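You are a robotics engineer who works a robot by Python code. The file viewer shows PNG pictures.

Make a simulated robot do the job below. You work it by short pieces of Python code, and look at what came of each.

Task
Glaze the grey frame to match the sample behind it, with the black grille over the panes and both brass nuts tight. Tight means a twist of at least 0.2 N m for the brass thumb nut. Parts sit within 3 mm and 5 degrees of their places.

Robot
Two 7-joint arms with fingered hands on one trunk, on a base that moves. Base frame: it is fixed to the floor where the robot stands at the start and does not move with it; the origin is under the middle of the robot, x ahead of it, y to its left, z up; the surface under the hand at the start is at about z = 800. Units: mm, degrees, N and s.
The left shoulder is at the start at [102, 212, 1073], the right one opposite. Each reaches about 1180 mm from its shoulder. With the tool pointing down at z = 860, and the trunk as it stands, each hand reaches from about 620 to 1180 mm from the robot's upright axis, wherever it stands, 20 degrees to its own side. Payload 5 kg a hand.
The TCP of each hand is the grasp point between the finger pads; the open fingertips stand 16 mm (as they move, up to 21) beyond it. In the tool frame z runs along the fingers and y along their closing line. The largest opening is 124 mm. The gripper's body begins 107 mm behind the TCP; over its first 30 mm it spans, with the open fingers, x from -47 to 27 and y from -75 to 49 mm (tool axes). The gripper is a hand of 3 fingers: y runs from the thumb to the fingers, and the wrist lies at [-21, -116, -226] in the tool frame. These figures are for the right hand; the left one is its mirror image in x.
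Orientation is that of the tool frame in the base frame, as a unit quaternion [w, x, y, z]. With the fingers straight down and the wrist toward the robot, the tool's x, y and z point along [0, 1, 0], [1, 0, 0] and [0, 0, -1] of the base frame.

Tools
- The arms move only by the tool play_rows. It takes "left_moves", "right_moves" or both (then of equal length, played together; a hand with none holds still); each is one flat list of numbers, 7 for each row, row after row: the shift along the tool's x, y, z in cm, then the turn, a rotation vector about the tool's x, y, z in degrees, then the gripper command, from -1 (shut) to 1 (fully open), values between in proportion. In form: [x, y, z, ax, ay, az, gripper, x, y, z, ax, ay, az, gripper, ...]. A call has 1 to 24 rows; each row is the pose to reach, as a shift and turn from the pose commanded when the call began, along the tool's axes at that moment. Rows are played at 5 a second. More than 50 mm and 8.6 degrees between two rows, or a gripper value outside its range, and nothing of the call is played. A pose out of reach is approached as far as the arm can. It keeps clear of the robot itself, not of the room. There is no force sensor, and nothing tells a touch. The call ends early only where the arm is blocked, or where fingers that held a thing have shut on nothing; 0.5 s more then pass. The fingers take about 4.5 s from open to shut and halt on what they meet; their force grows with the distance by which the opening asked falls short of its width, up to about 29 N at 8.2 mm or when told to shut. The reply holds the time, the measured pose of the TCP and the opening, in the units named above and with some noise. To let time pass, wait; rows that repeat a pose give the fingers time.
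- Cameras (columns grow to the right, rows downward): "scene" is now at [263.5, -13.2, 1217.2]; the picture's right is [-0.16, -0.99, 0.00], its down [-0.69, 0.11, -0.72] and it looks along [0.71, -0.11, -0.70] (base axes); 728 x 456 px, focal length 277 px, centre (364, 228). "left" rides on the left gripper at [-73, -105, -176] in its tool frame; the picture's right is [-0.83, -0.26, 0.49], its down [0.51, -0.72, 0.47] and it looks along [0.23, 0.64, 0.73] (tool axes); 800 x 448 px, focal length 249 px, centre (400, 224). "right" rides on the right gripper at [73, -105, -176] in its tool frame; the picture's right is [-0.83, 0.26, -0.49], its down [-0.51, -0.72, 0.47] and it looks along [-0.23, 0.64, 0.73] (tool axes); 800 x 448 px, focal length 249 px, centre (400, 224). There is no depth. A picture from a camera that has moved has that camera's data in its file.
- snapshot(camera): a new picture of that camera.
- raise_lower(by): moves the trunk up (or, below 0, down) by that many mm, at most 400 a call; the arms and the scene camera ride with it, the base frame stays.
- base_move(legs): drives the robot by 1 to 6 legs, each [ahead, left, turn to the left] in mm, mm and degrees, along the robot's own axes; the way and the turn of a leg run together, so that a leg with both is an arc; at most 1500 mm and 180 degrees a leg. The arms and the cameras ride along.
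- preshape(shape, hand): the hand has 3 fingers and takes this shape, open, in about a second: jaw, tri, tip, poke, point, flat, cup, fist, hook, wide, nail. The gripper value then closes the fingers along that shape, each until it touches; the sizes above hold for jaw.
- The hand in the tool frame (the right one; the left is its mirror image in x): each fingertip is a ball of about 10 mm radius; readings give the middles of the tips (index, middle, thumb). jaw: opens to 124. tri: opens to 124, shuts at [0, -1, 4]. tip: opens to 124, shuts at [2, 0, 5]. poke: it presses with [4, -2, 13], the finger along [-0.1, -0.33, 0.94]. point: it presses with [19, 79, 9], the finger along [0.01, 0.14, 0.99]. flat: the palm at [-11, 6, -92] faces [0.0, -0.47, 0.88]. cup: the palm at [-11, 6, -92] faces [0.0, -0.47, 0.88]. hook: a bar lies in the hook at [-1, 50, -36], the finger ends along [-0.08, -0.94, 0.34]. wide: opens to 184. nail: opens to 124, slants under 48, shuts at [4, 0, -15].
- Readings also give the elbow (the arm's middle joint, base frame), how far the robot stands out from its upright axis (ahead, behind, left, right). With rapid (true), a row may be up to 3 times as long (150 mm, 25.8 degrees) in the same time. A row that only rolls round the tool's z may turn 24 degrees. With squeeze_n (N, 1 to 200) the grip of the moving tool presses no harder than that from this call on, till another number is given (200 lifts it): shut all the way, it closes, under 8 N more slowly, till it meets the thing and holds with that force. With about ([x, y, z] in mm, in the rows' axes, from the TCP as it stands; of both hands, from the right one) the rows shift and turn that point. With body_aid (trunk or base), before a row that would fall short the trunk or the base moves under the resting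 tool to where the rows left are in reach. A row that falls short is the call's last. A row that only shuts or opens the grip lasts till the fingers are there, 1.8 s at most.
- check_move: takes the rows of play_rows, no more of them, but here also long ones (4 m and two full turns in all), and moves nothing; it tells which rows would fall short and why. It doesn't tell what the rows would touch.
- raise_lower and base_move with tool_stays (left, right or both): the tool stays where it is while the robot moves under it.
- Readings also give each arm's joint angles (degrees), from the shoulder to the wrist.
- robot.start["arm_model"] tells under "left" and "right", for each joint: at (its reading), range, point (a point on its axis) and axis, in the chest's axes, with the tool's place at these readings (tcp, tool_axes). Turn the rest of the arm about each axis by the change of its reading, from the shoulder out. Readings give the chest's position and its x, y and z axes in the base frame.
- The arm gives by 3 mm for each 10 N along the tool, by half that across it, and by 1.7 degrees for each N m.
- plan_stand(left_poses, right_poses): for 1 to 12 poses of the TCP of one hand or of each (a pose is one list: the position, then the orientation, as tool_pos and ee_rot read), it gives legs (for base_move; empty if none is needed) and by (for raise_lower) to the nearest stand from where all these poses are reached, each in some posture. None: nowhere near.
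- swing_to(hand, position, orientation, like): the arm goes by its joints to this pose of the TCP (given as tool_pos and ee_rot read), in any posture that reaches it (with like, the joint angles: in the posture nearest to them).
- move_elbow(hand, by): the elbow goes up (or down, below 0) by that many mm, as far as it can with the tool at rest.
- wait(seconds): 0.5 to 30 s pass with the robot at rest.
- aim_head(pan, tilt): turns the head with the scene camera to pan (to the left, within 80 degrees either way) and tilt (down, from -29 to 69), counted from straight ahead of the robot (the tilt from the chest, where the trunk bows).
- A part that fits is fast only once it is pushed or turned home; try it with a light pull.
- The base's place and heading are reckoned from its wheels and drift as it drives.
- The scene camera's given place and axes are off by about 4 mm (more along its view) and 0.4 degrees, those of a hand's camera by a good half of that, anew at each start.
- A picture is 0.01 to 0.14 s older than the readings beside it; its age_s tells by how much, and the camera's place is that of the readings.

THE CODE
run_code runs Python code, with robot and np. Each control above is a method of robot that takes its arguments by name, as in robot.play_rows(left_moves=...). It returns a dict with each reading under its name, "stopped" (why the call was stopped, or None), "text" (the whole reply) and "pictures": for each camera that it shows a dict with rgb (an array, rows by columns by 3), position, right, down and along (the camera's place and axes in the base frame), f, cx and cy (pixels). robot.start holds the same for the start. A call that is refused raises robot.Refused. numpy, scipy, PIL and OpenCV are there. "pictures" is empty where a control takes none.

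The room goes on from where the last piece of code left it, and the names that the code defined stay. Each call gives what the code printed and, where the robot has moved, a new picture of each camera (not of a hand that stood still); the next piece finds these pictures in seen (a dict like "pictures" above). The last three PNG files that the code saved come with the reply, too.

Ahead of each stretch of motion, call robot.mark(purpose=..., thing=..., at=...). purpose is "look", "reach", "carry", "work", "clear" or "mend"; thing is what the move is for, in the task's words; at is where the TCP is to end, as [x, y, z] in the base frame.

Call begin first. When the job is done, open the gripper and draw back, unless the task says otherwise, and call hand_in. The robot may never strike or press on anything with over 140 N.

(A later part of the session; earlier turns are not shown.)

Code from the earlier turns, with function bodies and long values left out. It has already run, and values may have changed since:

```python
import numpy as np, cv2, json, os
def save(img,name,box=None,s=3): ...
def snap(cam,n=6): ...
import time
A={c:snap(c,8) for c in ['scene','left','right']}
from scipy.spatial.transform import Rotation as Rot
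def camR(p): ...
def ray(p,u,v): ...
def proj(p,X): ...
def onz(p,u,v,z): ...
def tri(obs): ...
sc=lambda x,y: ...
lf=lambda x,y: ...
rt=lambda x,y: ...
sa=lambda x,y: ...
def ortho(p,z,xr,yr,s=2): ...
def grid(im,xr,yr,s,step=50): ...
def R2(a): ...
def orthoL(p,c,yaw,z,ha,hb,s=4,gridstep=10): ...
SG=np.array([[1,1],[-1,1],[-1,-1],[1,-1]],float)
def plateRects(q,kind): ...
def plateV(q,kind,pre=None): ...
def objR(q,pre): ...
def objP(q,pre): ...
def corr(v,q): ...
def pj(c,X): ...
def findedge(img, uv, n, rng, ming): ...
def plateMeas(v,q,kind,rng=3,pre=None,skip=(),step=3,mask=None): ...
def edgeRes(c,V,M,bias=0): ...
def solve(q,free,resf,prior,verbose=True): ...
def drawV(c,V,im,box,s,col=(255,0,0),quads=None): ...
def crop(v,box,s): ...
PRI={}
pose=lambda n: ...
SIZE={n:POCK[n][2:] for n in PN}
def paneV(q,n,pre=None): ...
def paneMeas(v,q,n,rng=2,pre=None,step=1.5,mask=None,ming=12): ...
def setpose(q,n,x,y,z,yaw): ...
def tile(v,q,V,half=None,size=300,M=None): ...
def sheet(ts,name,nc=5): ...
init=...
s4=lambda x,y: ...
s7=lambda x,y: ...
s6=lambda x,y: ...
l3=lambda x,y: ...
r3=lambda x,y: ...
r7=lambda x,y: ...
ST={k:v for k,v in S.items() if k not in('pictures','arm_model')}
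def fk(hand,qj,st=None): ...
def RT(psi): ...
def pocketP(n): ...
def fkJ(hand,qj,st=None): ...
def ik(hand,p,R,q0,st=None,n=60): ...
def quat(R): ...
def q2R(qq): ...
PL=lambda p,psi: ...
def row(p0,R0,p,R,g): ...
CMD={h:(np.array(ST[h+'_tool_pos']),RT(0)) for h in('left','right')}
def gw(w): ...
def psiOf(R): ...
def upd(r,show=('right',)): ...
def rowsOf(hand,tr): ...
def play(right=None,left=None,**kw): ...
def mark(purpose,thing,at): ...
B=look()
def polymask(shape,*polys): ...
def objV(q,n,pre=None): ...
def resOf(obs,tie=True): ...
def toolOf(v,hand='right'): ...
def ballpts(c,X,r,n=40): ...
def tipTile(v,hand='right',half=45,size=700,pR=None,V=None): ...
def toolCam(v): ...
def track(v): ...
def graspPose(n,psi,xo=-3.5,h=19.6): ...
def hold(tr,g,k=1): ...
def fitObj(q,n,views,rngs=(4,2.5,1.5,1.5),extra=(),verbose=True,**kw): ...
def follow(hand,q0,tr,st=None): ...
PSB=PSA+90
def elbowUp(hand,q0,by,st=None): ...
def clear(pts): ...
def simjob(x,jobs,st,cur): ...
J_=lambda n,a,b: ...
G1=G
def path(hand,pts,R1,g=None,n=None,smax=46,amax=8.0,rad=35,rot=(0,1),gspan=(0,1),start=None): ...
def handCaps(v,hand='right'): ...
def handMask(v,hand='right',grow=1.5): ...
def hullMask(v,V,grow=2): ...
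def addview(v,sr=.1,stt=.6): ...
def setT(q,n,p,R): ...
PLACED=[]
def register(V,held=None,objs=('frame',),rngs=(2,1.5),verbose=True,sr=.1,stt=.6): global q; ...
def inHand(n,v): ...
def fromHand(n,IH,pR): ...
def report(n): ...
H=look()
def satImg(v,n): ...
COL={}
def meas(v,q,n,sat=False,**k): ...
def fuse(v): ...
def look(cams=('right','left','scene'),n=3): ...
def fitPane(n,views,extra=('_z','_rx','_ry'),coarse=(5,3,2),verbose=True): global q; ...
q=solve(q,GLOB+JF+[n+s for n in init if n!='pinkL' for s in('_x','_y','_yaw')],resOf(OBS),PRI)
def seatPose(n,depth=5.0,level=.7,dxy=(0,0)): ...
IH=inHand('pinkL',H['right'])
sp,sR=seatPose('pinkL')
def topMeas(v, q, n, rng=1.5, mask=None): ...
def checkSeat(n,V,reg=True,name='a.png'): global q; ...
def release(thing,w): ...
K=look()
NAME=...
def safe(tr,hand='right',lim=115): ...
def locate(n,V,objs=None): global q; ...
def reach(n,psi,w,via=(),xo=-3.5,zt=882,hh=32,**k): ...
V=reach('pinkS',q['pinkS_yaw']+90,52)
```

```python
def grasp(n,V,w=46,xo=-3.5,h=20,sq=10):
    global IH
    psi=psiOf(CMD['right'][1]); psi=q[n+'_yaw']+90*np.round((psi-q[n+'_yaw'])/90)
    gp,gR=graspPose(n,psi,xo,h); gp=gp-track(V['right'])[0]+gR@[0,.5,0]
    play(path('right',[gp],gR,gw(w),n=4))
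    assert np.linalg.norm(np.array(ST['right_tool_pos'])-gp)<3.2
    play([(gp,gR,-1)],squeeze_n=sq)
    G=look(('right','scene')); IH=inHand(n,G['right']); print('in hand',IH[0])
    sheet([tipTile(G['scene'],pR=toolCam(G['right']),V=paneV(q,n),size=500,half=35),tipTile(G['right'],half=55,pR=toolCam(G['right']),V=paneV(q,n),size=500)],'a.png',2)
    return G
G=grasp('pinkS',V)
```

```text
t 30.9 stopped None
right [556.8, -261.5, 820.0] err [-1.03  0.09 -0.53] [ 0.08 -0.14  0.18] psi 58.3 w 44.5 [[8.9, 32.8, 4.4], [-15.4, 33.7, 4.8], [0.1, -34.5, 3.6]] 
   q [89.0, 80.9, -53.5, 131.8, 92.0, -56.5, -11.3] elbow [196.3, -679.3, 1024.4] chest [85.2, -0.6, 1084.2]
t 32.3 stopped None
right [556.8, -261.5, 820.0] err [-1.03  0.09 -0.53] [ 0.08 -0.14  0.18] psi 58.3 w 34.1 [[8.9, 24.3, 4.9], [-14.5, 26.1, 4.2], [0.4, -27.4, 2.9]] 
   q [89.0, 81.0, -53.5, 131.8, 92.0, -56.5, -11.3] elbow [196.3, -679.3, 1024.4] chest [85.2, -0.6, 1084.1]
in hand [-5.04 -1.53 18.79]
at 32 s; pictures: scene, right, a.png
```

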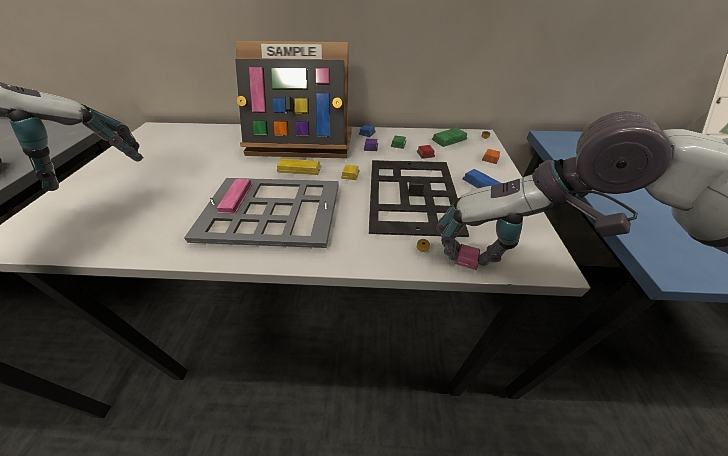

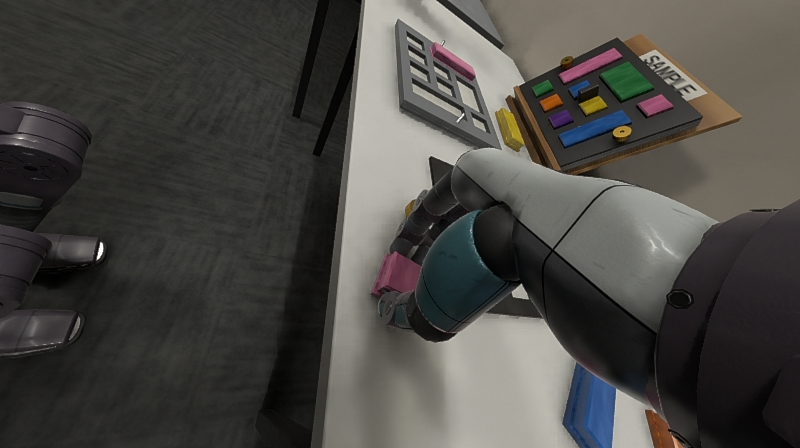

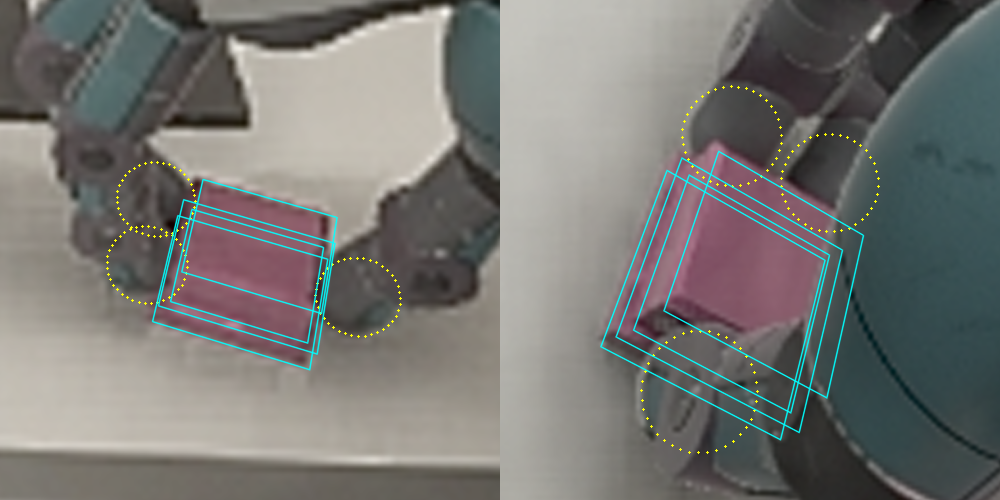

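```python
def hoverFit(n,V=None):
    global q,IH
    H=V or look(); fromHand(n,IH,toolCam(H['right'])); register(H,n)
    for v in H.values():
        for m in PLACED:
            if np.linalg.norm((objP(q,m)-v['position'])[:2])<np.linalg.norm((objP(q,n)-v['position'])[:2]): v['mask']=v['mask']|hullMask(v,objV(q,m)[8:],1)
    PRI[n+'_rx']=(0,2.5);PRI[n+'_ry']=(0,2.5);PRI[n+'_z']=(q[n+'_z'],1.5);PRI[n+'_yaw']=(q[n+'_yaw'],4)
    obs=fitPane(n,list(H.values()),coarse=(3,2)); del PRI[n+'_z'],PRI[n+'_yaw']
    report(n); IH=inHand(n,H['right']); print('in hand',IH[0],'track',track(H['right']))
    hs=[int(np.ptp(pj(corr(v,q),objV(q,n)),axis=0).max()/2+12) for v,_,M in obs]
    sheet([tile(v,q,objV(q,n),M=M,size=460,half=h) for (v,_,M),h in zip(obs,hs)]+[tile(v,q,objV(q,n)[[0,14]],size=460,half=h) for (v,_,M),h in zip(obs,hs)],'a.png',3)
    return H
def carry(n,psi,via=(),zt=882,first=None,hz=8,**k):
    R=RT(psi); hov=pocketP(n)+[0,0,hz]-R@IH[0]; p0=CMD['right'][0]
    mark('carry',NAME[n],hov-[0,0,hz+4])
    tr=path('right',[first if first is not None else [p0[0],p0[1],zt],*via,[hov[0],hov[1],zt],hov],R,**{**dict(rot=(.1,.9)),**k})
    play(safe(tr)); return hoverFit(n)
H=carry('pinkS',PSB)
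```

```text
rows 14 elbow clearance 144 ik err 0.0 [108.  29. -61.  89.  87. -74. -25.]
t 35.6 stopped None
right [802.6, 21.3, 843.7] err [ 0.91 -0.54 -0.52] [0.02 0.23 0.11] psi 78.3 w 34.0 [[8.0, 24.8, 5.2], [-15.1, 24.8, 3.5], [0.4, -27.4, 2.9]] 
   q [107.5, 28.8, -61.5, 88.9, 87.5, -74.1, -24.9] elbow [516.9, -413.4, 947.5] chest [85.2, -0.4, 1084.7]
reg V11right [681] [-0.01 -0.04  0.02 -0.28 -0.3   0.4 ] mad 0.11
reg V11left [565] [-0.06 -0.04  0.01  0.28 -0.68 -0.21] mad 0.09
reg V11scene [275] [-0.    0.   -0.02 -0.    0.02 -0.02] mad 0.13
pinkS_x=804.990±0.24, pinkS_y=22.985±0.71, pinkS_yaw=-6.081±0.83, pinkS_z=825.235±0.46, pinkS_rx=1.334±1.49, pinkS_ry=0.230±1.35
[('V11right', 20, 0.53), ('V11left', 10, 0.49), ('V11scene', 21, 0.38)]
pinkS off pocket (a,b,z) [-2.05  3.32  7.81] yaw 5.73 normal lean (a,b) deg [ 0.36 -1.3 ]
in hand [-2.24  1.78 18.37] track (array([ 0.82, -0.16, -0.61]), array([0.04, 0.22, 0.11]))
at 36 s; pictures: scene, right, a.png
```

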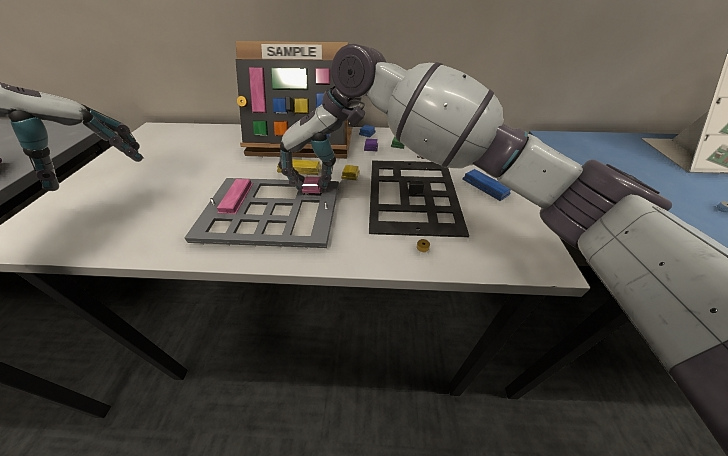

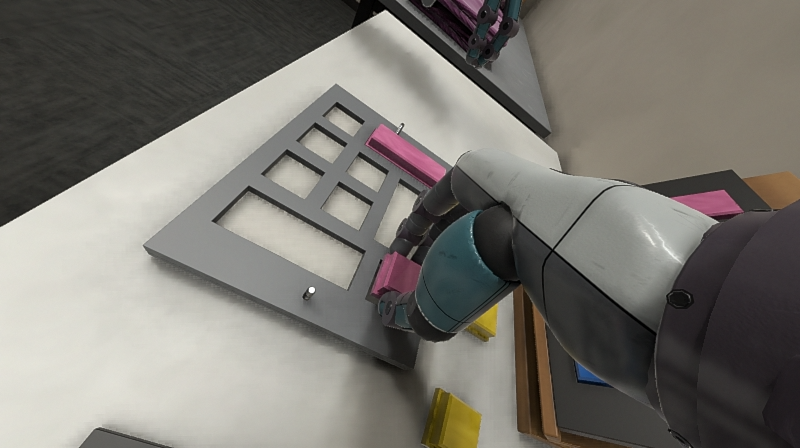

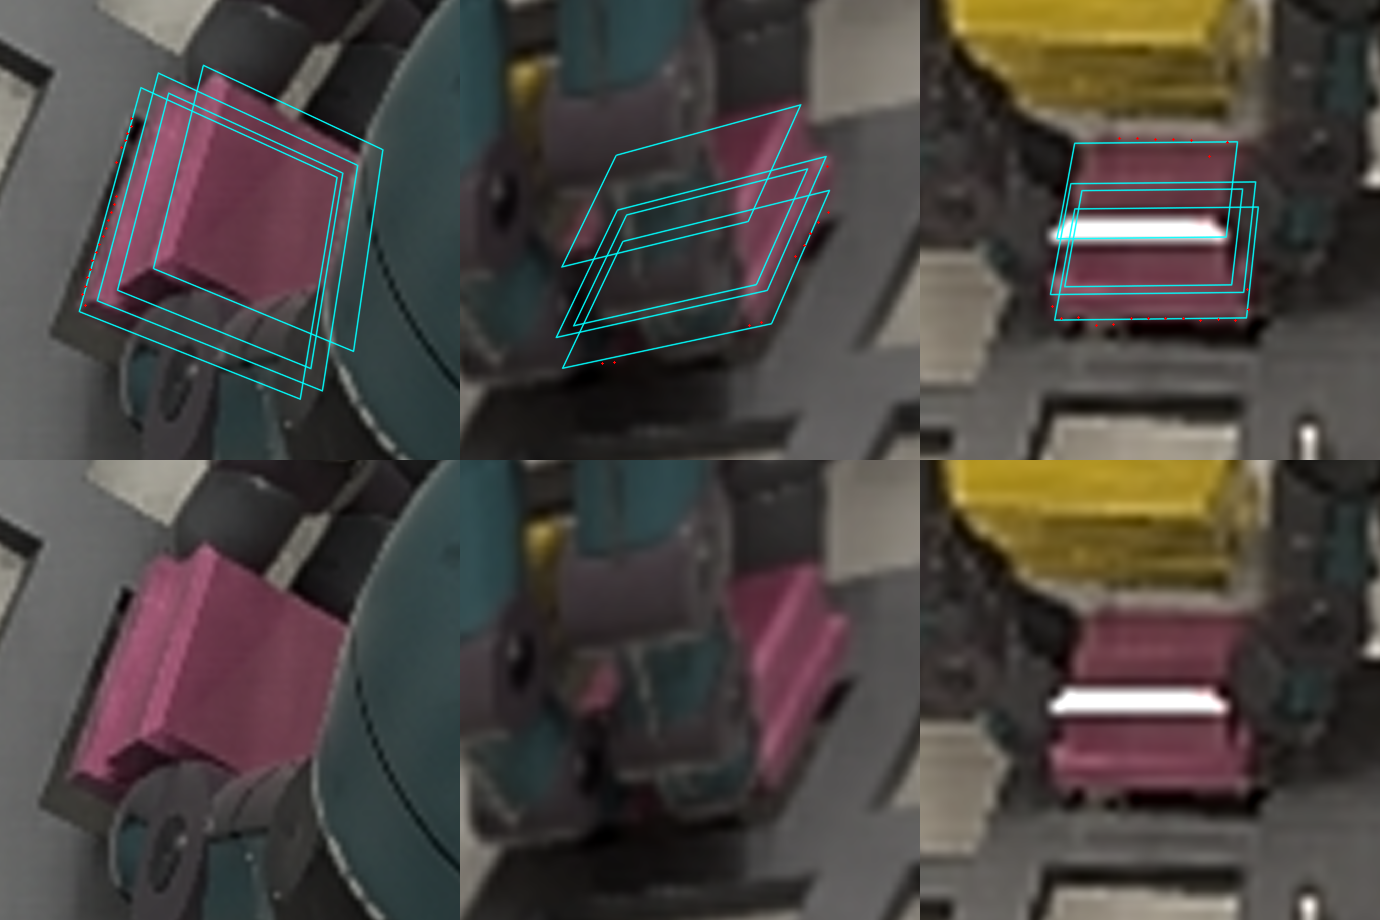

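```python
def paneFaces(q,n):
    ha,hb=SIZE[n]; ch=q['ch']; cb=q['cb']
    ring=lambda c,z:np.array([[s[0]*(ha-c),s[1]*(hb-c),z] for s in SG])@objR_.T+p_
    objR_=objR(q,n); p_=objP(q,n)
    rs=[ring(q['c1']+cb,0),ring(q['c1'],cb),ring(q['c1'],q['h1']),ring(q['c2'],q['h1']),ring(q['c2'],q['h2']-q['chz']),ring(q['c2']+ch,q['h2'])]
    side=lambda a,b:[np.array([a[e],a[(e+1)%4],b[(e+1)%4],b[e]]) for e in range(4)]
    return side(rs[1],rs[2])+[rs[2]]+side(rs[3],rs[4])+side(rs[4],rs[5])+[rs[5]]
SS=3
def cover(c,faces,box,sig):
    x0,y0,x1,y1=box; H_,W_=(y1-y0)*SS,(x1-x0)*SS
    left=np.ones((H_,W_),np.float32); out=np.zeros((len(faces),y1-y0,x1-x0),np.float32)
    for k in range(len(faces)-1,-1,-1):
        F=faces[k]
        if np.cross(F[1]-F[0],F[2]-F[1])@(c['position']-F[0])<=0: continue
        U=(pj(c,F)-[x0,y0])*SS; a0,b0=np.clip(np.floor(U.min(0)-1),0,[W_,H_]).astype(int); a1,b1=np.clip(np.ceil(U.max(0)+1),0,[W_,H_]).astype(int)
        if a1<=a0 or b1<=b0: continue
        X=(np.arange(a0,a1)+.5)[None];Y=(np.arange(b0,b1)+.5)[:,None]; m=U.mean(0); cov=1
        for e in range(len(U)):
            t=U[(e+1)%len(U)]-U[e]; nn=np.array([t[1],-t[0]])/(np.linalg.norm(t)+1e-9)
            if nn@(m-U[e])<0: nn=-nn
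            ce=np.clip((X-U[e,0])*nn[0]+(Y-U[e,1])*nn[1]+.5,0,1)
            cov=cov+ce-1 if len(U)==4 else np.minimum(cov,ce)
        full=np.zeros((H_,W_),np.float32); full[b0:b1,a0:a1]=np.minimum(np.clip(cov,0,1),left[b0:b1,a0:a1]); left-=full
        out[k]=cv2.resize(cv2.GaussianBlur(full,(0,0),sig*SS),(x1-x0,y1-y0),interpolation=cv2.INTER_AREA)
    return out
WB={'scene':A['scene']['rgbf'][180:200,120:160].mean((0,1)),'left':A['left']['rgbf'][425:445,600:700].mean((0,1)),'right':A['right']['rgbf'][200:220,60:120].mean((0,1))}
def chromaImg(v,col):
    im=v['rgbf']/WB[v['cam']]*WB[v['cam']].mean(); d=col-col.mean(); d=d/np.linalg.norm(d); e=np.cross(d,np.ones(3)/3**.5)
    return im@d,im@e
def prepR(v,n,mask=None,pad=6,facef=None):
    c=corr(v,q); V=np.vstack((facef or paneFaces)(q,n)); U=pj(c,V); Hh,W=v['rgb'].shape[:2]
    box=(max(int(U[:,0].min())-pad,0),max(int(U[:,1].min())-pad,0),min(int(U[:,0].max())+pad+1,W),min(int(U[:,1].max())+pad+1,Hh))
    if box[2]-box[0]<5 or box[3]-box[1]<5: return None
    a,b=chromaImg(v,COL[n]); ok=hullMask(v,V,pad-1)
    other=cv2.dilate(((abs(b)>8+.45*np.clip(a,0,None))|(a<-10)).astype(np.uint8),np.ones((3,3),np.uint8))>0
    ok&=~other
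    if mask is not None: ok&=~mask
    sl=np.s_[box[1]:box[3],box[0]:box[2]]
    if ok[sl].sum()<20: return None
    y=a[sl][ok[sl]]
    return dict(v=v,n=n,box=box,ok=ok[sl],y=y,a=a[sl],sc=max(np.percentile(y,90),20),facef=facef or paneFaces)
def resR(q,o,full=False):
    Cv=cover(corr(o['v'],q),o['facef'](q,o['n']),o['box'],q[o['v']['cam']+'_sig']); Am=Cv[:,o['ok']].T.astype(float)
    Am=np.c_[Am,1-Am.sum(1)]; k=Am.shape[1]; pr=np.r_[np.full(k-1,o['sc']*.75),0]; lam=.6
    w=np.linalg.solve(Am.T@Am+lam*np.eye(k),Am.T@o['y']+lam*pr)
    if full: return np.tensordot(w[:-1]-w[-1],Cv,1)+w[-1]
    return np.r_[(Am@w-o['y']),lam**.5*(w-pr)]/(o['sc']*.15)
def solveR(q,free,os_,prior={},its=12,verbose=True):
    x=np.array([q[k] for k in free],float); hs=np.array([.3 if k[-3:] in('yaw','_rx','_ry') else (.05 if k.endswith('sig') else .1) for k in free])
    def f(x):
        qq=dict(q); qq.update(zip(free,x)); r=np.concatenate([resR(qq,o) for o in os_]); r=np.sign(r)*np.sqrt(2*(np.sqrt(1+r*r)-1))
        return np.r_[r,[(qq[k]-m)/s for k,(m,s) in prior.items() if k in free]]
    r=f(x); mu=1e-3
    for it in range(its):
        J=np.array([(f(x+np.eye(len(x))[i]*hs[i])-f(x-np.eye(len(x))[i]*hs[i]))/hs[i]/2 for i in range(len(x))]).T; Hs=J.T@J; good=False
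        for t in range(6):
            d=-np.linalg.solve(Hs+mu*np.diag(np.diag(Hs))+1e-6*np.eye(len(x)),J.T@r); d/=max(1,np.max(abs(d)/hs)/15); r2=f(x+d)
            if r2@r2<r@r: x=x+d;r=r2;mu/=3;good=True;break
            mu*=8
        if not good or np.max(abs(d)/hs)<.15: break
    q=dict(q); q.update(zip(free,x)); sd=np.sqrt(np.diag(np.linalg.pinv(Hs)))
    if verbose: print(', '.join('%s=%.2f±%.2f'%(k,q[k],e) for k,e in zip(free,sd)),'rms %.2f'%np.sqrt(np.mean(r*r)))
    return q
def showR(q,os_,name='a.png',size=400):
    rows=[[],[],[]]
    for o in os_:
        x0,y0,x1,y1=o['box']; s=size/max(x1-x0,y1-y0); Mx=np.array([[s,0,.5*s-.5],[0,s,.5*s-.5]]); c=corr(o['v'],q)
        im=cv2.warpAffine(o['v']['rgb'][y0:,x0:].copy(),Mx,(size,size),flags=cv2.INTER_CUBIC); rows[0].append(im.copy())
        for F in o['facef'](q,o['n']):
            if np.cross(F[1]-F[0],F[2]-F[1])@(c['position']-F[0])>0: cv2.polylines(im,[np.round(((pj(c,F)-[x0,y0])*s-.5)*16).astype(np.int32)],True,(0,255,255),1,cv2.LINE_AA,4)
        rows[1].append(im)
        d=np.clip(128+(o['a']-resR(q,o,True))/o['sc']*200,0,255); d=np.stack([d,d*(.6+.4*o['ok']),d*(.6+.4*o['ok'])],-1).astype(np.uint8)
        rows[2].append(cv2.warpAffine(d,Mx,(size,size),flags=cv2.INTER_NEAREST))
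    sheet(sum(rows,[]),name,len(os_))
q.update(ch=2,chz=2,cb=0,scene_sig=.6,left_sig=.7,right_sig=.6)
svS={k:q[k] for k in q if k.startswith('pinkS')}
setT(q,'pinkS',[560.19,-265.04,q['tz']],R2(-31.885))
os_=[prepR(v,'pinkS',pad=4) for v in (A['right'],A['scene'],B['right'],G1['right'])]+[prepR(H['right'],'yellowS',pad=4),prepR(A['left'],'yellowS',pad=4),prepR(B['left'],'yellowL',pad=4)]
t=time.time()
q=solveR(q,['c1','c2','h1','h2','ch','chz','scene_sig','left_sig','right_sig']+pose('pinkS')+pose('yellowS')+['yellowL_x','yellowL_y'],os_)
print(time.time()-t); showR(q,os_,size=230)
```

```text
c1=1.10±0.05, c2=3.46±0.03, h1=6.61±0.23, h2=19.07±0.40, ch=7.14±0.21, chz=1.04±0.37, scene_sig=0.97±0.07, left_sig=1.10±0.05, right_sig=1.24±0.03, pinkS_x=559.89±0.04, pinkS_y=-264.93±0.04, pinkS_z=801.55±0.20, pinkS_yaw=-31.48±0.11, yellowS_x=879.34±0.13, yellowS_y=-78.03±0.05, yellowS_z=800.75±0.24, yellowS_yaw=-20.26±0.17, yellowL_x=928.44±0.22, yellowL_y=55.21±0.36 rms 0.27
10.91883397102356
at 36 s; pictures: a.png
```

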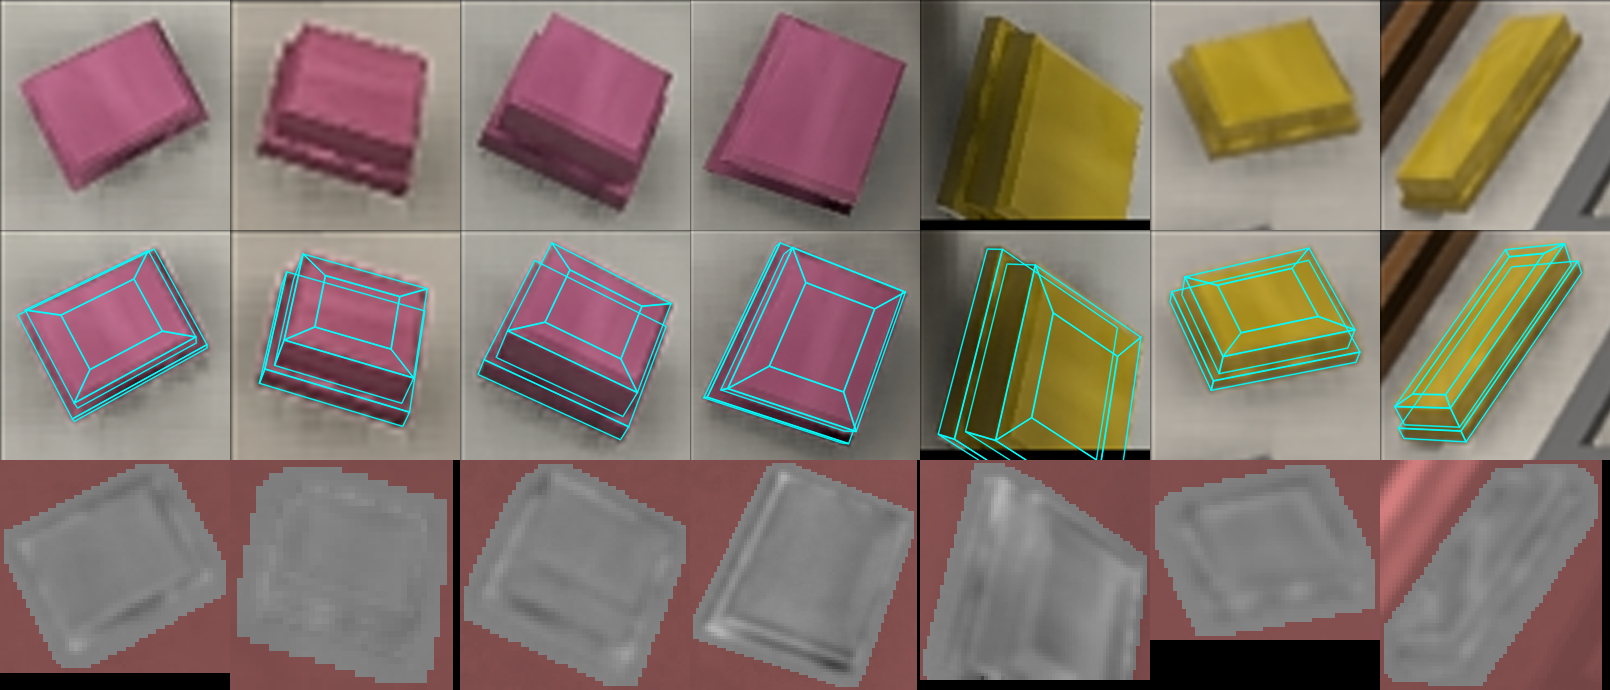

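```python
_resR=resR
def addLum(o):
    if o is None: return o
    Cv=cover(corr(o['v'],q),o['facef'](q,o['n']),o['box'],.9).sum(0); x0,y0,x1,y1=o['box']
    o['okL']=o['ok']&(Cv>.97); L=o['v']['rgbf'][y0:y1,x0:x1]@[.299,.587,.114]
    if o['okL'].sum()<15: del o['okL']; return o
    o['yL']=np.minimum(L[o['okL']],1.8*np.median(L[o['okL']])); return o
def resR(q,o,full=False):
    r=_resR(q,o,full)
    if full or 'okL' not in o: return r
    Am=cover(corr(o['v'],q),o['facef'](q,o['n']),o['box'],.55)[:,o['okL']].T.astype(float); Am/=Am.sum(1,keepdims=True)+1e-3; m=np.median(o['yL']); lam=.3
    w=np.linalg.solve(Am.T@Am+lam*np.eye(Am.shape[1]),Am.T@o['yL']+lam*m)
    return np.r_[r,(Am@w-o['yL'])/(m*.13)]
q.update(ch=1.5,chz=1.5,h2=19)
os_=[addLum(prepR(o['v'],o['n'],pad=4)) for o in os_]
q=solveR(q,['c1','c2','h1','h2','ch','chz','scene_sig','left_sig','right_sig']+pose('pinkS')+pose('yellowS')+['yellowL_x','yellowL_y'],os_,{'ch':(1.5,.1),'chz':(1.5,.2)})
q['yellowS_z']=q['tz']
q.update(svS)
THUMB=polymask((448,800),[(448,200),(800,200),(800,448),(410,345),(380,333),(374,315),(377,300),(383,293),(392,289),(400,292),(412,288),(416,280),(418,258),(440,222)])
def heldMask(v,n):
    if v['cam']=='right': m=v.get('thumb',THUMB).copy()
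    else:
        c=corr(v,q); m=np.zeros(v['rgb'].shape[:2],np.uint8); dp=np.linalg.norm((objP(q,n)-c['position'])[:2])
        for a,b,r in handCaps(v)+handCaps(v,'left')[:6]:
            for t in np.linspace(0,1,12):
                X=a*(1-t)+b*t
                if np.linalg.norm((X-c['position'])[:2])<dp+15 and (X-c['position'])@c['along']>1.5*r: cv2.fillConvexPoly(m,np.round(ballpts(c,X,r+.5,16)-.5).astype(np.int32),1)
        m=m>0
    for k in PLACED:
        if k!=n and np.linalg.norm((objP(q,k)-v['position'])[:2])<np.linalg.norm((objP(q,n)-v['position'])[:2]): m|=hullMask(v,objV(q,k)[8:],1)
    return m
def fitHeld(n,H,name='a.png'):
    global q
    pr={n+'_rx':(q[n+'_rx'],4),n+'_ry':(q[n+'_ry'],4),n+'_z':(q[n+'_z'],1.5),n+'_yaw':(q[n+'_yaw'],4)}
    for it in range(3):
        os_=[prepR(v,n,heldMask(v,n),6 if it==0 else 4) for v in H.values()]; os_=[o for o in os_ if o]
        if it: os_=[addLum(o) for o in os_]
        q=solveR(q,pose(n)+[n+'_rx',n+'_ry'],os_,pr,verbose=it!=1)
    showR(q,os_,name); return os_
IH=(np.array([-5.04,-1.53,19.3]),RT(0).T@R2(-90)); fromHand('pinkS',IH,toolCam(H['right']))
os_=fitHeld('pinkS',H); report('pinkS'); print(inHand('pinkS',H['right'])[0])
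```

```text
c1=1.15±0.05, c2=3.15±0.03, h1=6.35±0.19, h2=20.23±0.19, ch=2.17±0.05, chz=1.93±0.10, scene_sig=0.92±0.07, left_sig=1.11±0.05, right_sig=1.08±0.03, pinkS_x=559.79±0.04, pinkS_y=-265.09±0.04, pinkS_z=801.32±0.19, pinkS_yaw=-31.43±0.09, yellowS_x=878.84±0.19, yellowS_y=-77.33±0.08, yellowS_z=801.62±0.30, yellowS_yaw=-19.51±0.16, yellowL_x=927.92±0.20, yellowL_y=56.34±0.34 rms 0.38
pinkS_x=805.86±0.10, pinkS_y=20.80±0.10, pinkS_z=824.86±0.12, pinkS_yaw=-11.40±0.19, pinkS_rx=-0.42±0.37, pinkS_ry=2.20±0.35 rms 0.34
pinkS_x=806.04±0.10, pinkS_y=20.72±0.10, pinkS_z=824.94±0.12, pinkS_yaw=-11.45±0.14, pinkS_rx=-0.45±0.29, pinkS_ry=0.92±0.29 rms 0.43
pinkS off pocket (a,b,z) [-0.55  1.32  7.51] yaw 0.36 normal lean (a,b) deg [0.91 0.45]
[-3.73 -0.23 18.65]
at 36 s; pictures: a.png
```

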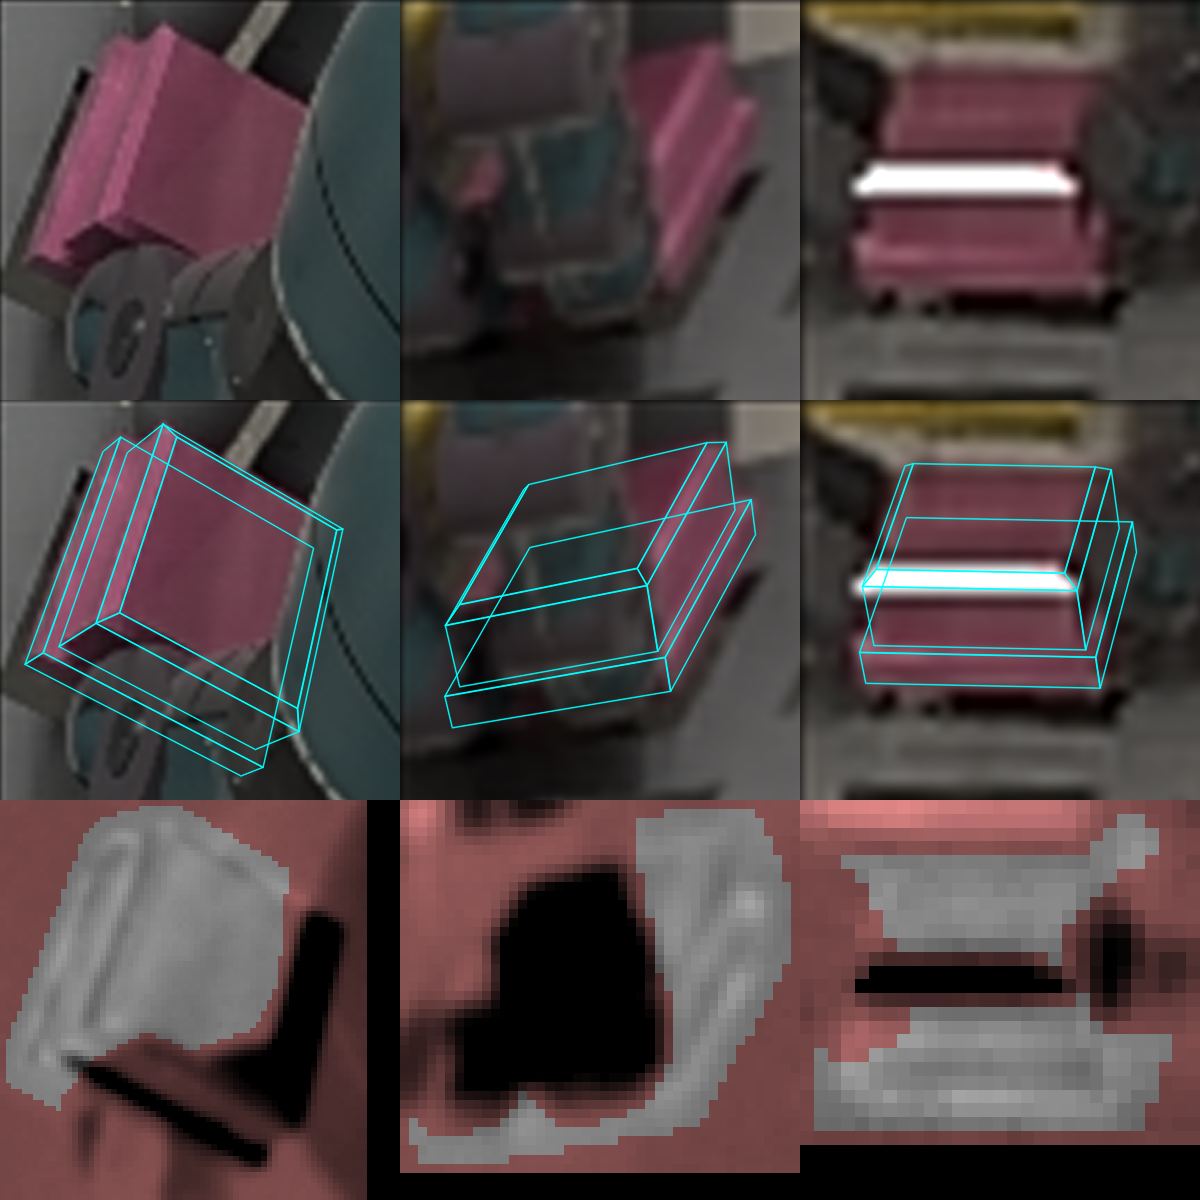

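```python
q.update(c1=1.15,c2=3.25,h1=6.5,h2=20,ch=2.2,chz=1.9)
def hoverFit(n,V=None):
    global IH
    H=V or look(); fromHand(n,IH,toolCam(H['right'])); register(H,n)
    fitHeld(n,H); report(n); IH=inHand(n,H['right']); print('in hand',IH[0],'track',track(H['right'])); return H
def seat(n,depth=None,level=.7,dxy=(0,0)):
    depth=depth or IH[0][2]-15.2
    sp,sR=seatPose(n,depth,level,dxy); z0=CMD['right'][0][2]
    play(path('right',[[sp[0],sp[1],z0-4],sp],sR,n=4,rot=(0,.45)))
    K=look(); fromHand(n,IH,toolCam(K['right'])); register(K,n,verbose=False); d,dy=report(n)
    hs=[int(np.ptp(pj(corr(v,q),objV(q,n)),axis=0).max()/2+12) for v in K.values()]
    sheet([tile(v,q,objV(q,n)[4:],size=460,half=h) for v,h in zip(K.values(),hs)]+[tile(v,q,objV(q,n)[[4,14]],size=460,half=h) for v,h in zip(K.values(),hs)],'a.png',3)
    return K
IH=inHand('pinkS',H['right'])
K=seat('pinkS')
```

```text
t 36.6 stopped None
right [801.1, 20.3, 835.3] err [-0.64 -0.11  2.1 ] [-0.25  0.01 -0.11] psi 77.7 w 34.0 [[8.0, 24.8, 5.2], [-15.1, 24.8, 3.5], [0.9, -26.4, 2.1]] 
   q [106.8, 29.2, -61.7, 89.7, 86.3, -73.1, -24.6] elbow [514.7, -417.8, 940.9] chest [85.7, 1.6, 1085.2]
pinkS off pocket (a,b,z) [-0.92 -0.17 -0.89] yaw -0.20 normal lean (a,b) deg [0.09 0.34]
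at 37 s; pictures: scene, right, a.png
```

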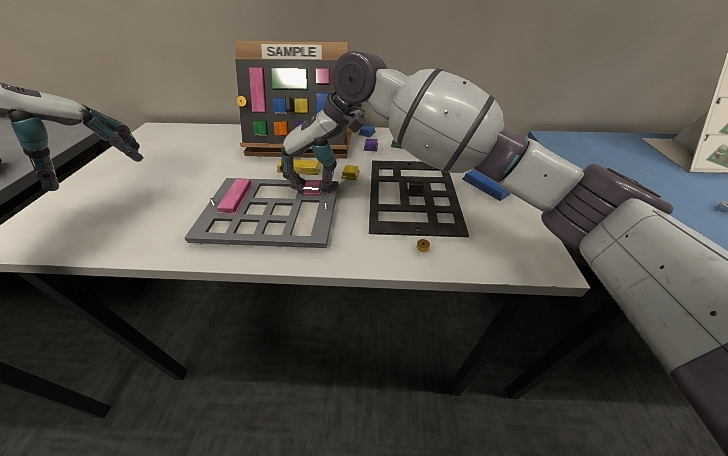

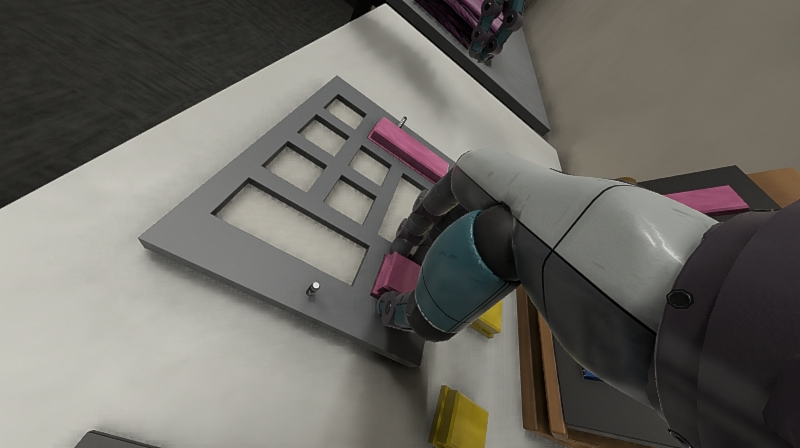

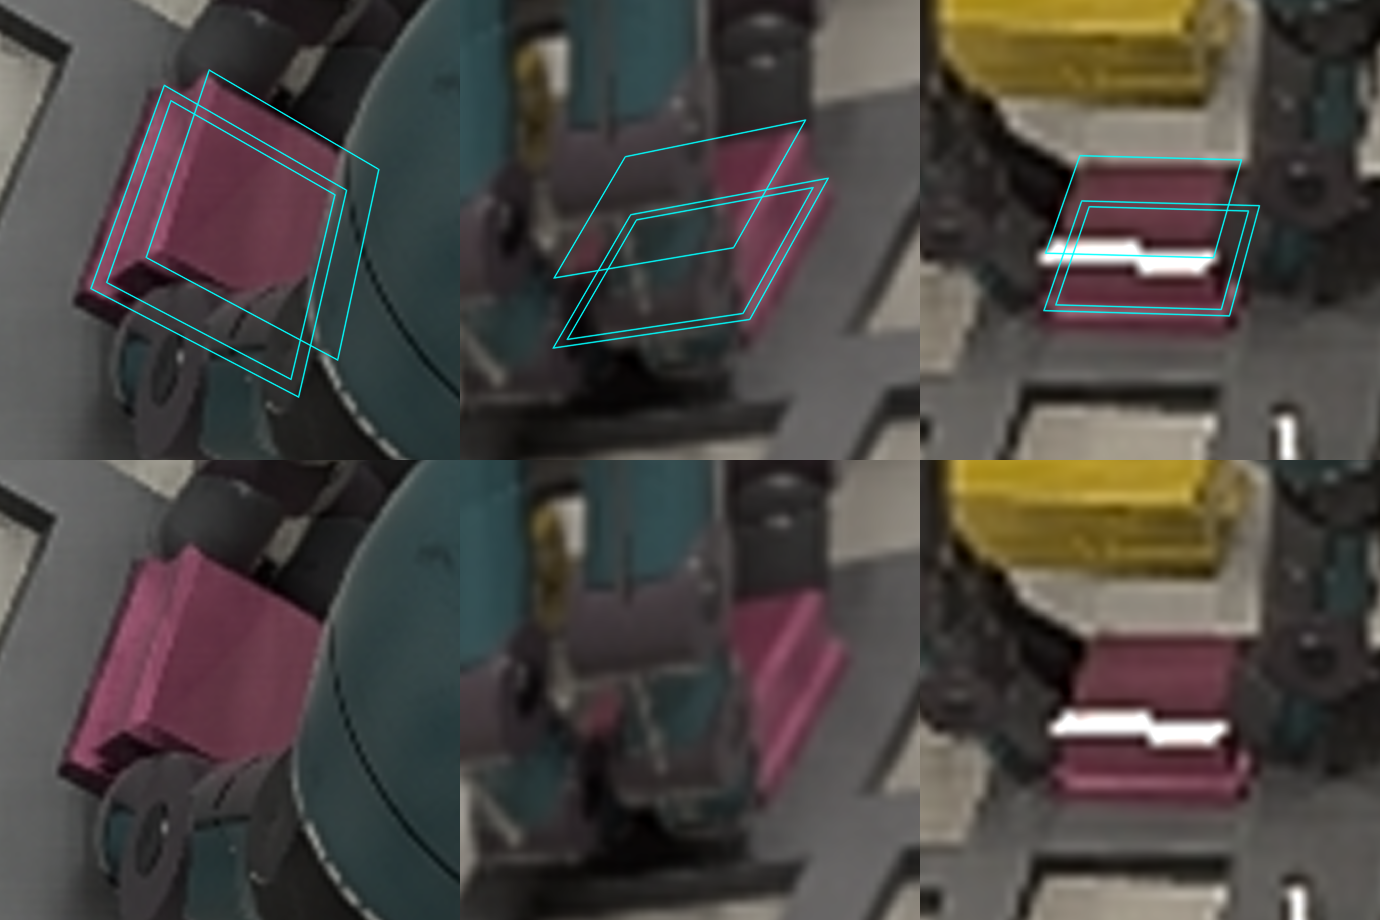

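```python
K=hoverFit('pinkS',K)
```

```text
reg V12right [690] [ 0.02 -0.05 -0.01  0.06  0.14  0.98] mad 0.12
reg V12left [564] [-0.05 -0.04  0.02  0.29 -0.63 -0.16] mad 0.09
reg V12scene [272] [-0.    0.   -0.01  0.09 -0.01 -0.04] mad 0.13
pinkS_x=805.99±0.09, pinkS_y=19.23±0.09, pinkS_z=817.08±0.12, pinkS_yaw=-12.24±0.17, pinkS_rx=0.20±0.36, pinkS_ry=-0.83±0.36 rms 0.32
pinkS_x=806.04±0.09, pinkS_y=19.09±0.09, pinkS_z=817.21±0.13, pinkS_yaw=-12.48±0.14, pinkS_rx=0.16±0.29, pinkS_ry=-2.00±0.29 rms 0.45
pinkS off pocket (a,b,z) [-0.22 -0.27 -0.22] yaw -0.66 normal lean (a,b) deg [-2.   -0.14]
in hand [-4.43 -0.32 17.99] track (array([-0.15, -0.05,  1.95]), array([-0.21,  0.08, -0.09]))
at 37 s; pictures: a.png
```

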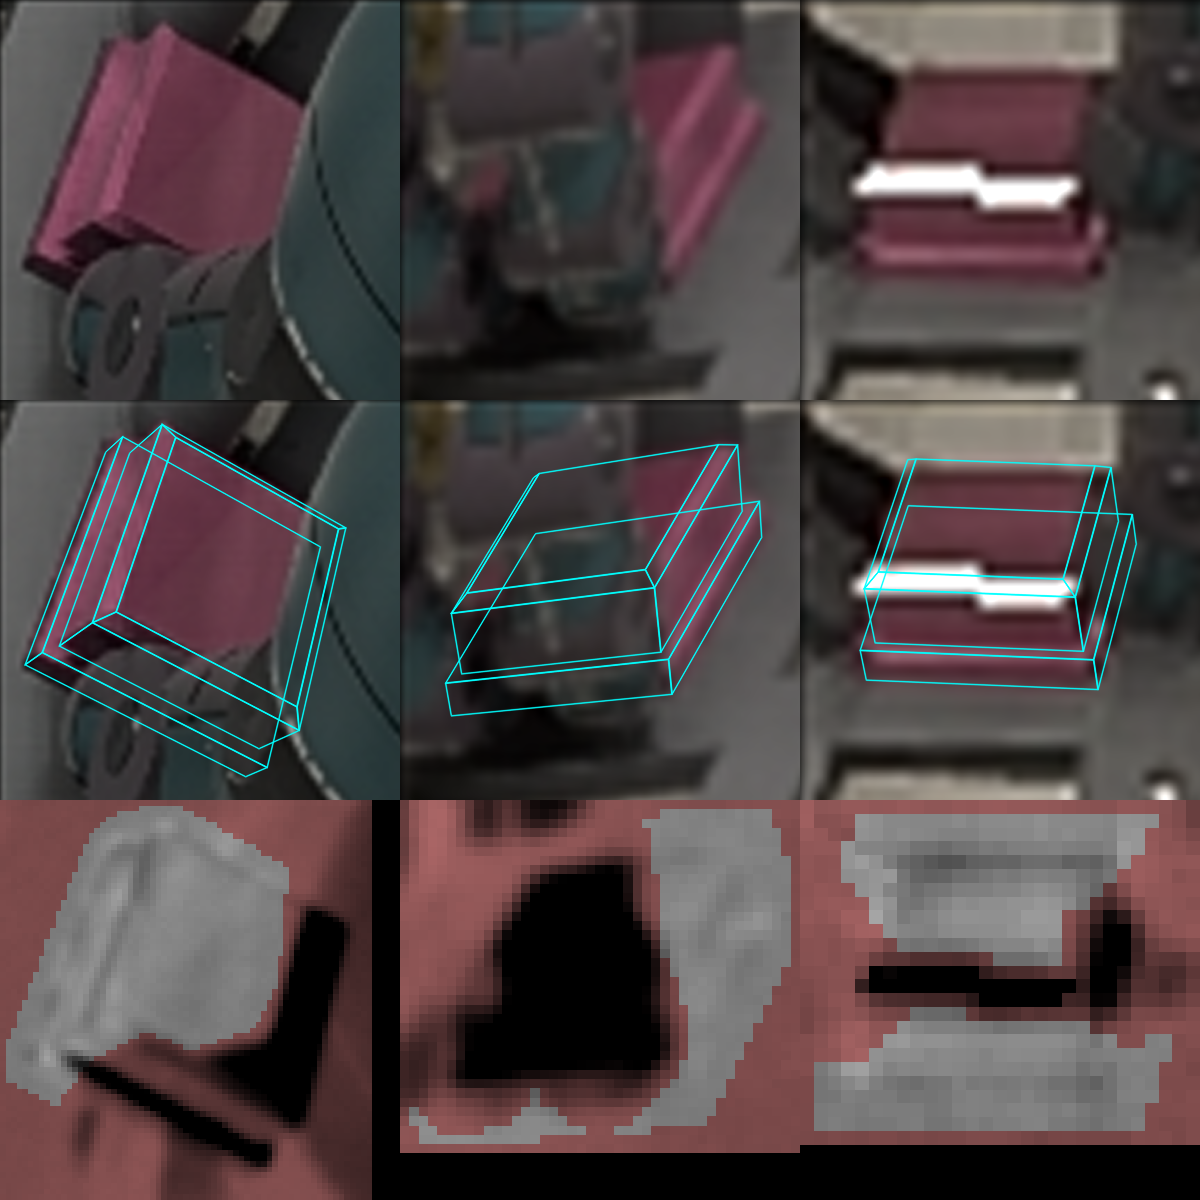

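```python
def seatFaces(q,n): return paneFaces(q,n)[4:]
def checkSeat(n,V,reg=True,name='a.png'):
    global q
    yaw=q['frame_yaw']+90*np.round((q[n+'_yaw']-q['frame_yaw'])/90)
    setT(q,n,pocketP(n)-[0,0,7.2],R2(yaw))
    if n not in PLACED: PLACED.append(n)
    if reg: register(V,verbose=False)
    for it in range(2):
        os_=[prepR(v,n,heldMask(v,n),5-it,seatFaces) for v in V.values()]; os_=[addLum(o) for o in os_ if o]
        q=solveR(q,pose(n)+[n+'_rx',n+'_ry'],os_,{n+'_rx':(0,3),n+'_ry':(0,3)},verbose=False)
    showR(q,os_,name,330); return report(n)
r=release(NAME['pinkS'],44)
K=look(); checkSeat('pinkS',K); checkSeat('pinkL',K,False,'b.png')
```

```text
t 38.1 stopped None
right [800.9, 20.3, 834.9] err [-0.84 -0.11  1.7 ] [-0.13 -0.   -0.11] psi 77.7 w 45.4 [[9.3, 30.7, 4.4], [-14.6, 30.4, 4.4], [0.1, -31.2, 3.3]] 
   q [106.6, 29.2, -61.6, 89.7, 86.3, -72.9, -24.6] elbow [514.8, -417.2, 938.2] chest [85.4, 1.6, 1085.2]
pinkS off pocket (a,b,z) [-0.3   0.46 -6.03] yaw 1.10 normal lean (a,b) deg [ 1.16 -1.23]
pinkL off pocket (a,b,z) [-0.3   1.01 -5.99] yaw 0.03 normal lean (a,b) deg [-0.16 -0.69]
at 38 s; pictures: scene, right, a.png, b.png
```

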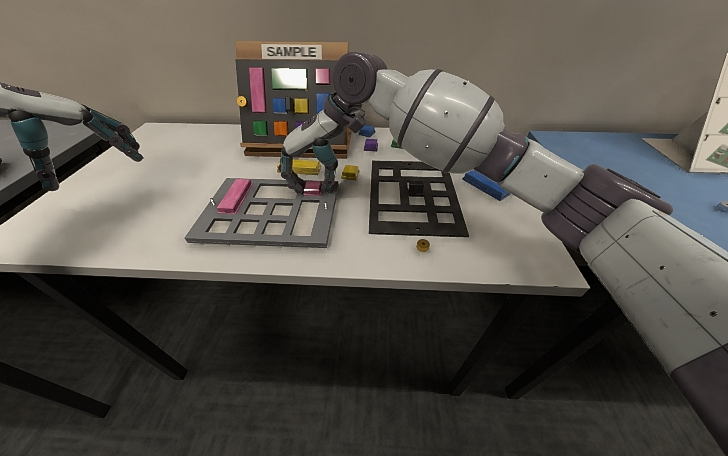

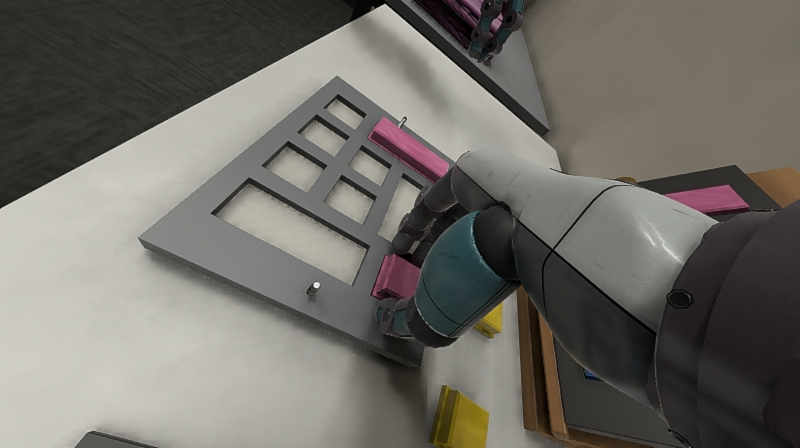

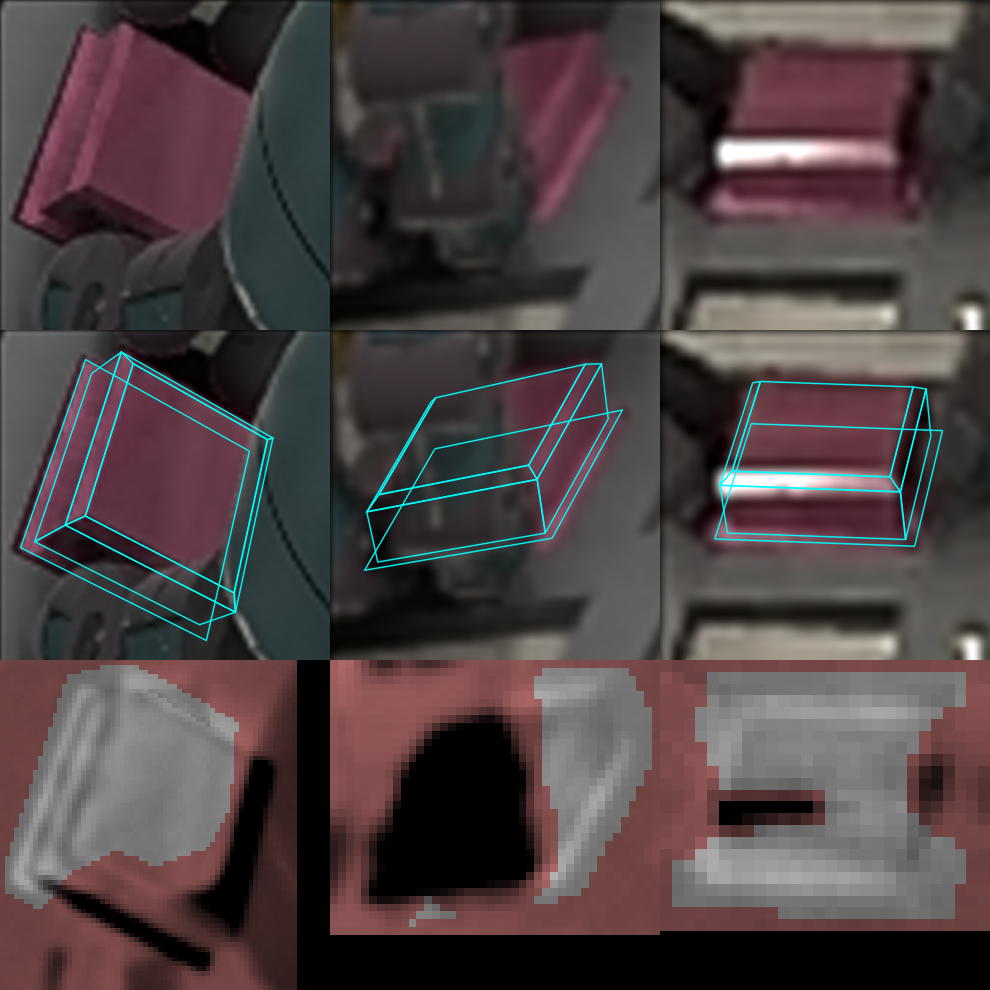

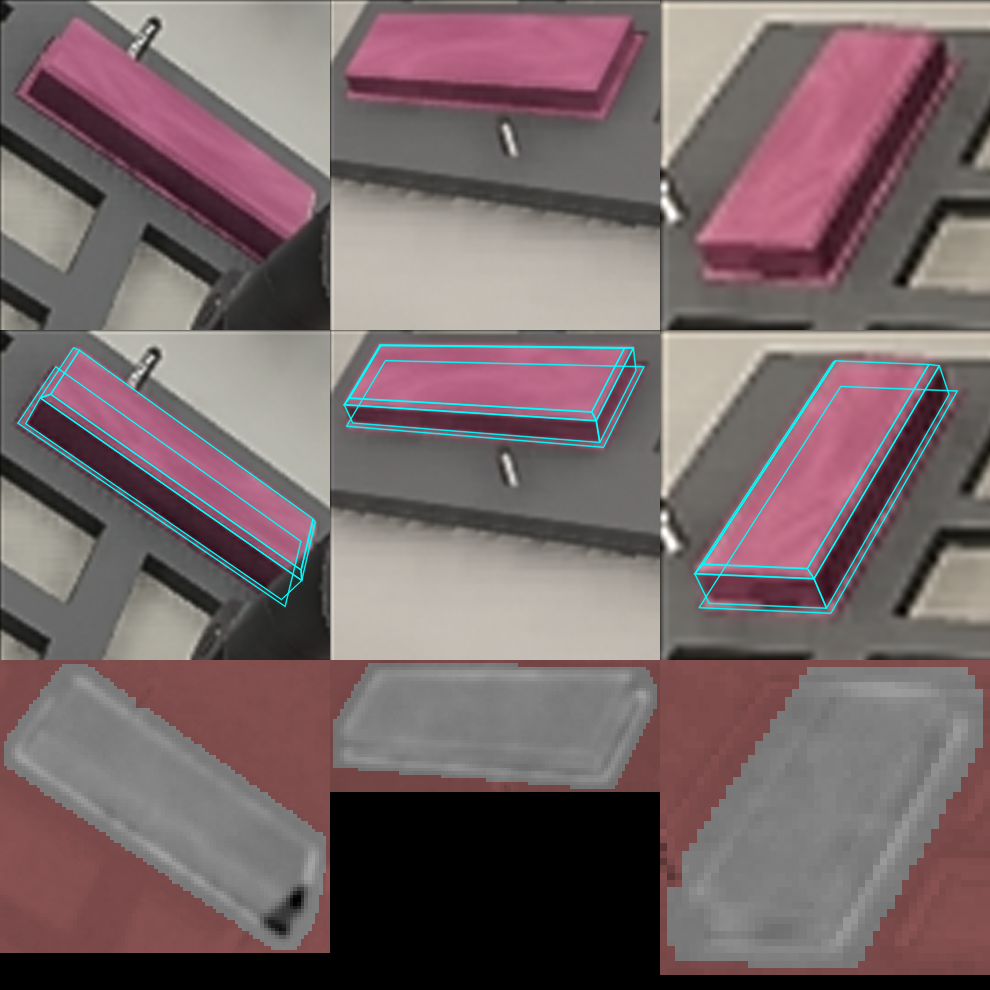

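```python
def locate(n,V):
    global q
    old=objP(q,n)
    for it in range(2):
        os_=[addLum(prepR(v,n,handMask(v,grow=2.5),6-2*it)) for v in V.values()]; os_=[o for o in os_ if o]
        q=solveR(q,[n+'_x',n+'_y',n+'_yaw'],[o for o in os_ if o['v']['cam']=='right'],verbose=it==1)
    print('moved',objP(q,n)-old); showR(q,os_,'a.png',300); return np.linalg.norm(objP(q,n)-old)
def reach(n,psi,w,via=(),xo=-3.5,zt=882,hh=32,last=None,**k):
    gp,gR=graspPose(n,psi,xo,21.5)
    mark('reach',NAME[n],gp); p0=CMD['right'][0]
    tr=path('right',[[p0[0],p0[1],zt],*via,[gp[0],gp[1],zt] if last is None else last,gp+[0,0,hh]][(1 if p0[2]>zt-15 else 0):],gR,gw(w),**{**dict(rot=(.05,.97),gspan=(.3,.7)),**k})
    play(safe(tr)); V=look(('right','scene')); print(track(V['right']))
    V['right']['moved']=locate(n,V); return V
V=reach('blueL',q['blueL_yaw']+90,52,xo=-2)
```

```text
rows 15 elbow clearance 140 ik err 0.0 [ 107.   50.  -54.   69.  109. -111.  -94.]
t 41.5 stopped None
right [772.1, -406.0, 853.4] err [-0.52  0.53 -1.09] [ 0.03 -0.11 -0.19] psi 117.9 w 50.9 [[8.8, 35.3, 4.6], [-15.3, 36.2, 5.3], [-0.2, -35.1, 3.9]] 
   q [109.3, 51.3, -58.4, 69.6, 111.3, -108.5, -94.0] elbow [416.7, -565.4, 994.9] chest [85.5, 1.5, 1085.3]
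(array([-0.32,  0.87, -1.26]), array([ 0.08, -0.1 , -0.16]))
blueL_x=775.44±0.10, blueL_y=-409.71±0.18, blueL_yaw=25.65±0.19 rms 0.43
moved [ 0.72 -3.5   0.  ]
at 42 s; pictures: scene, right, a.png
```

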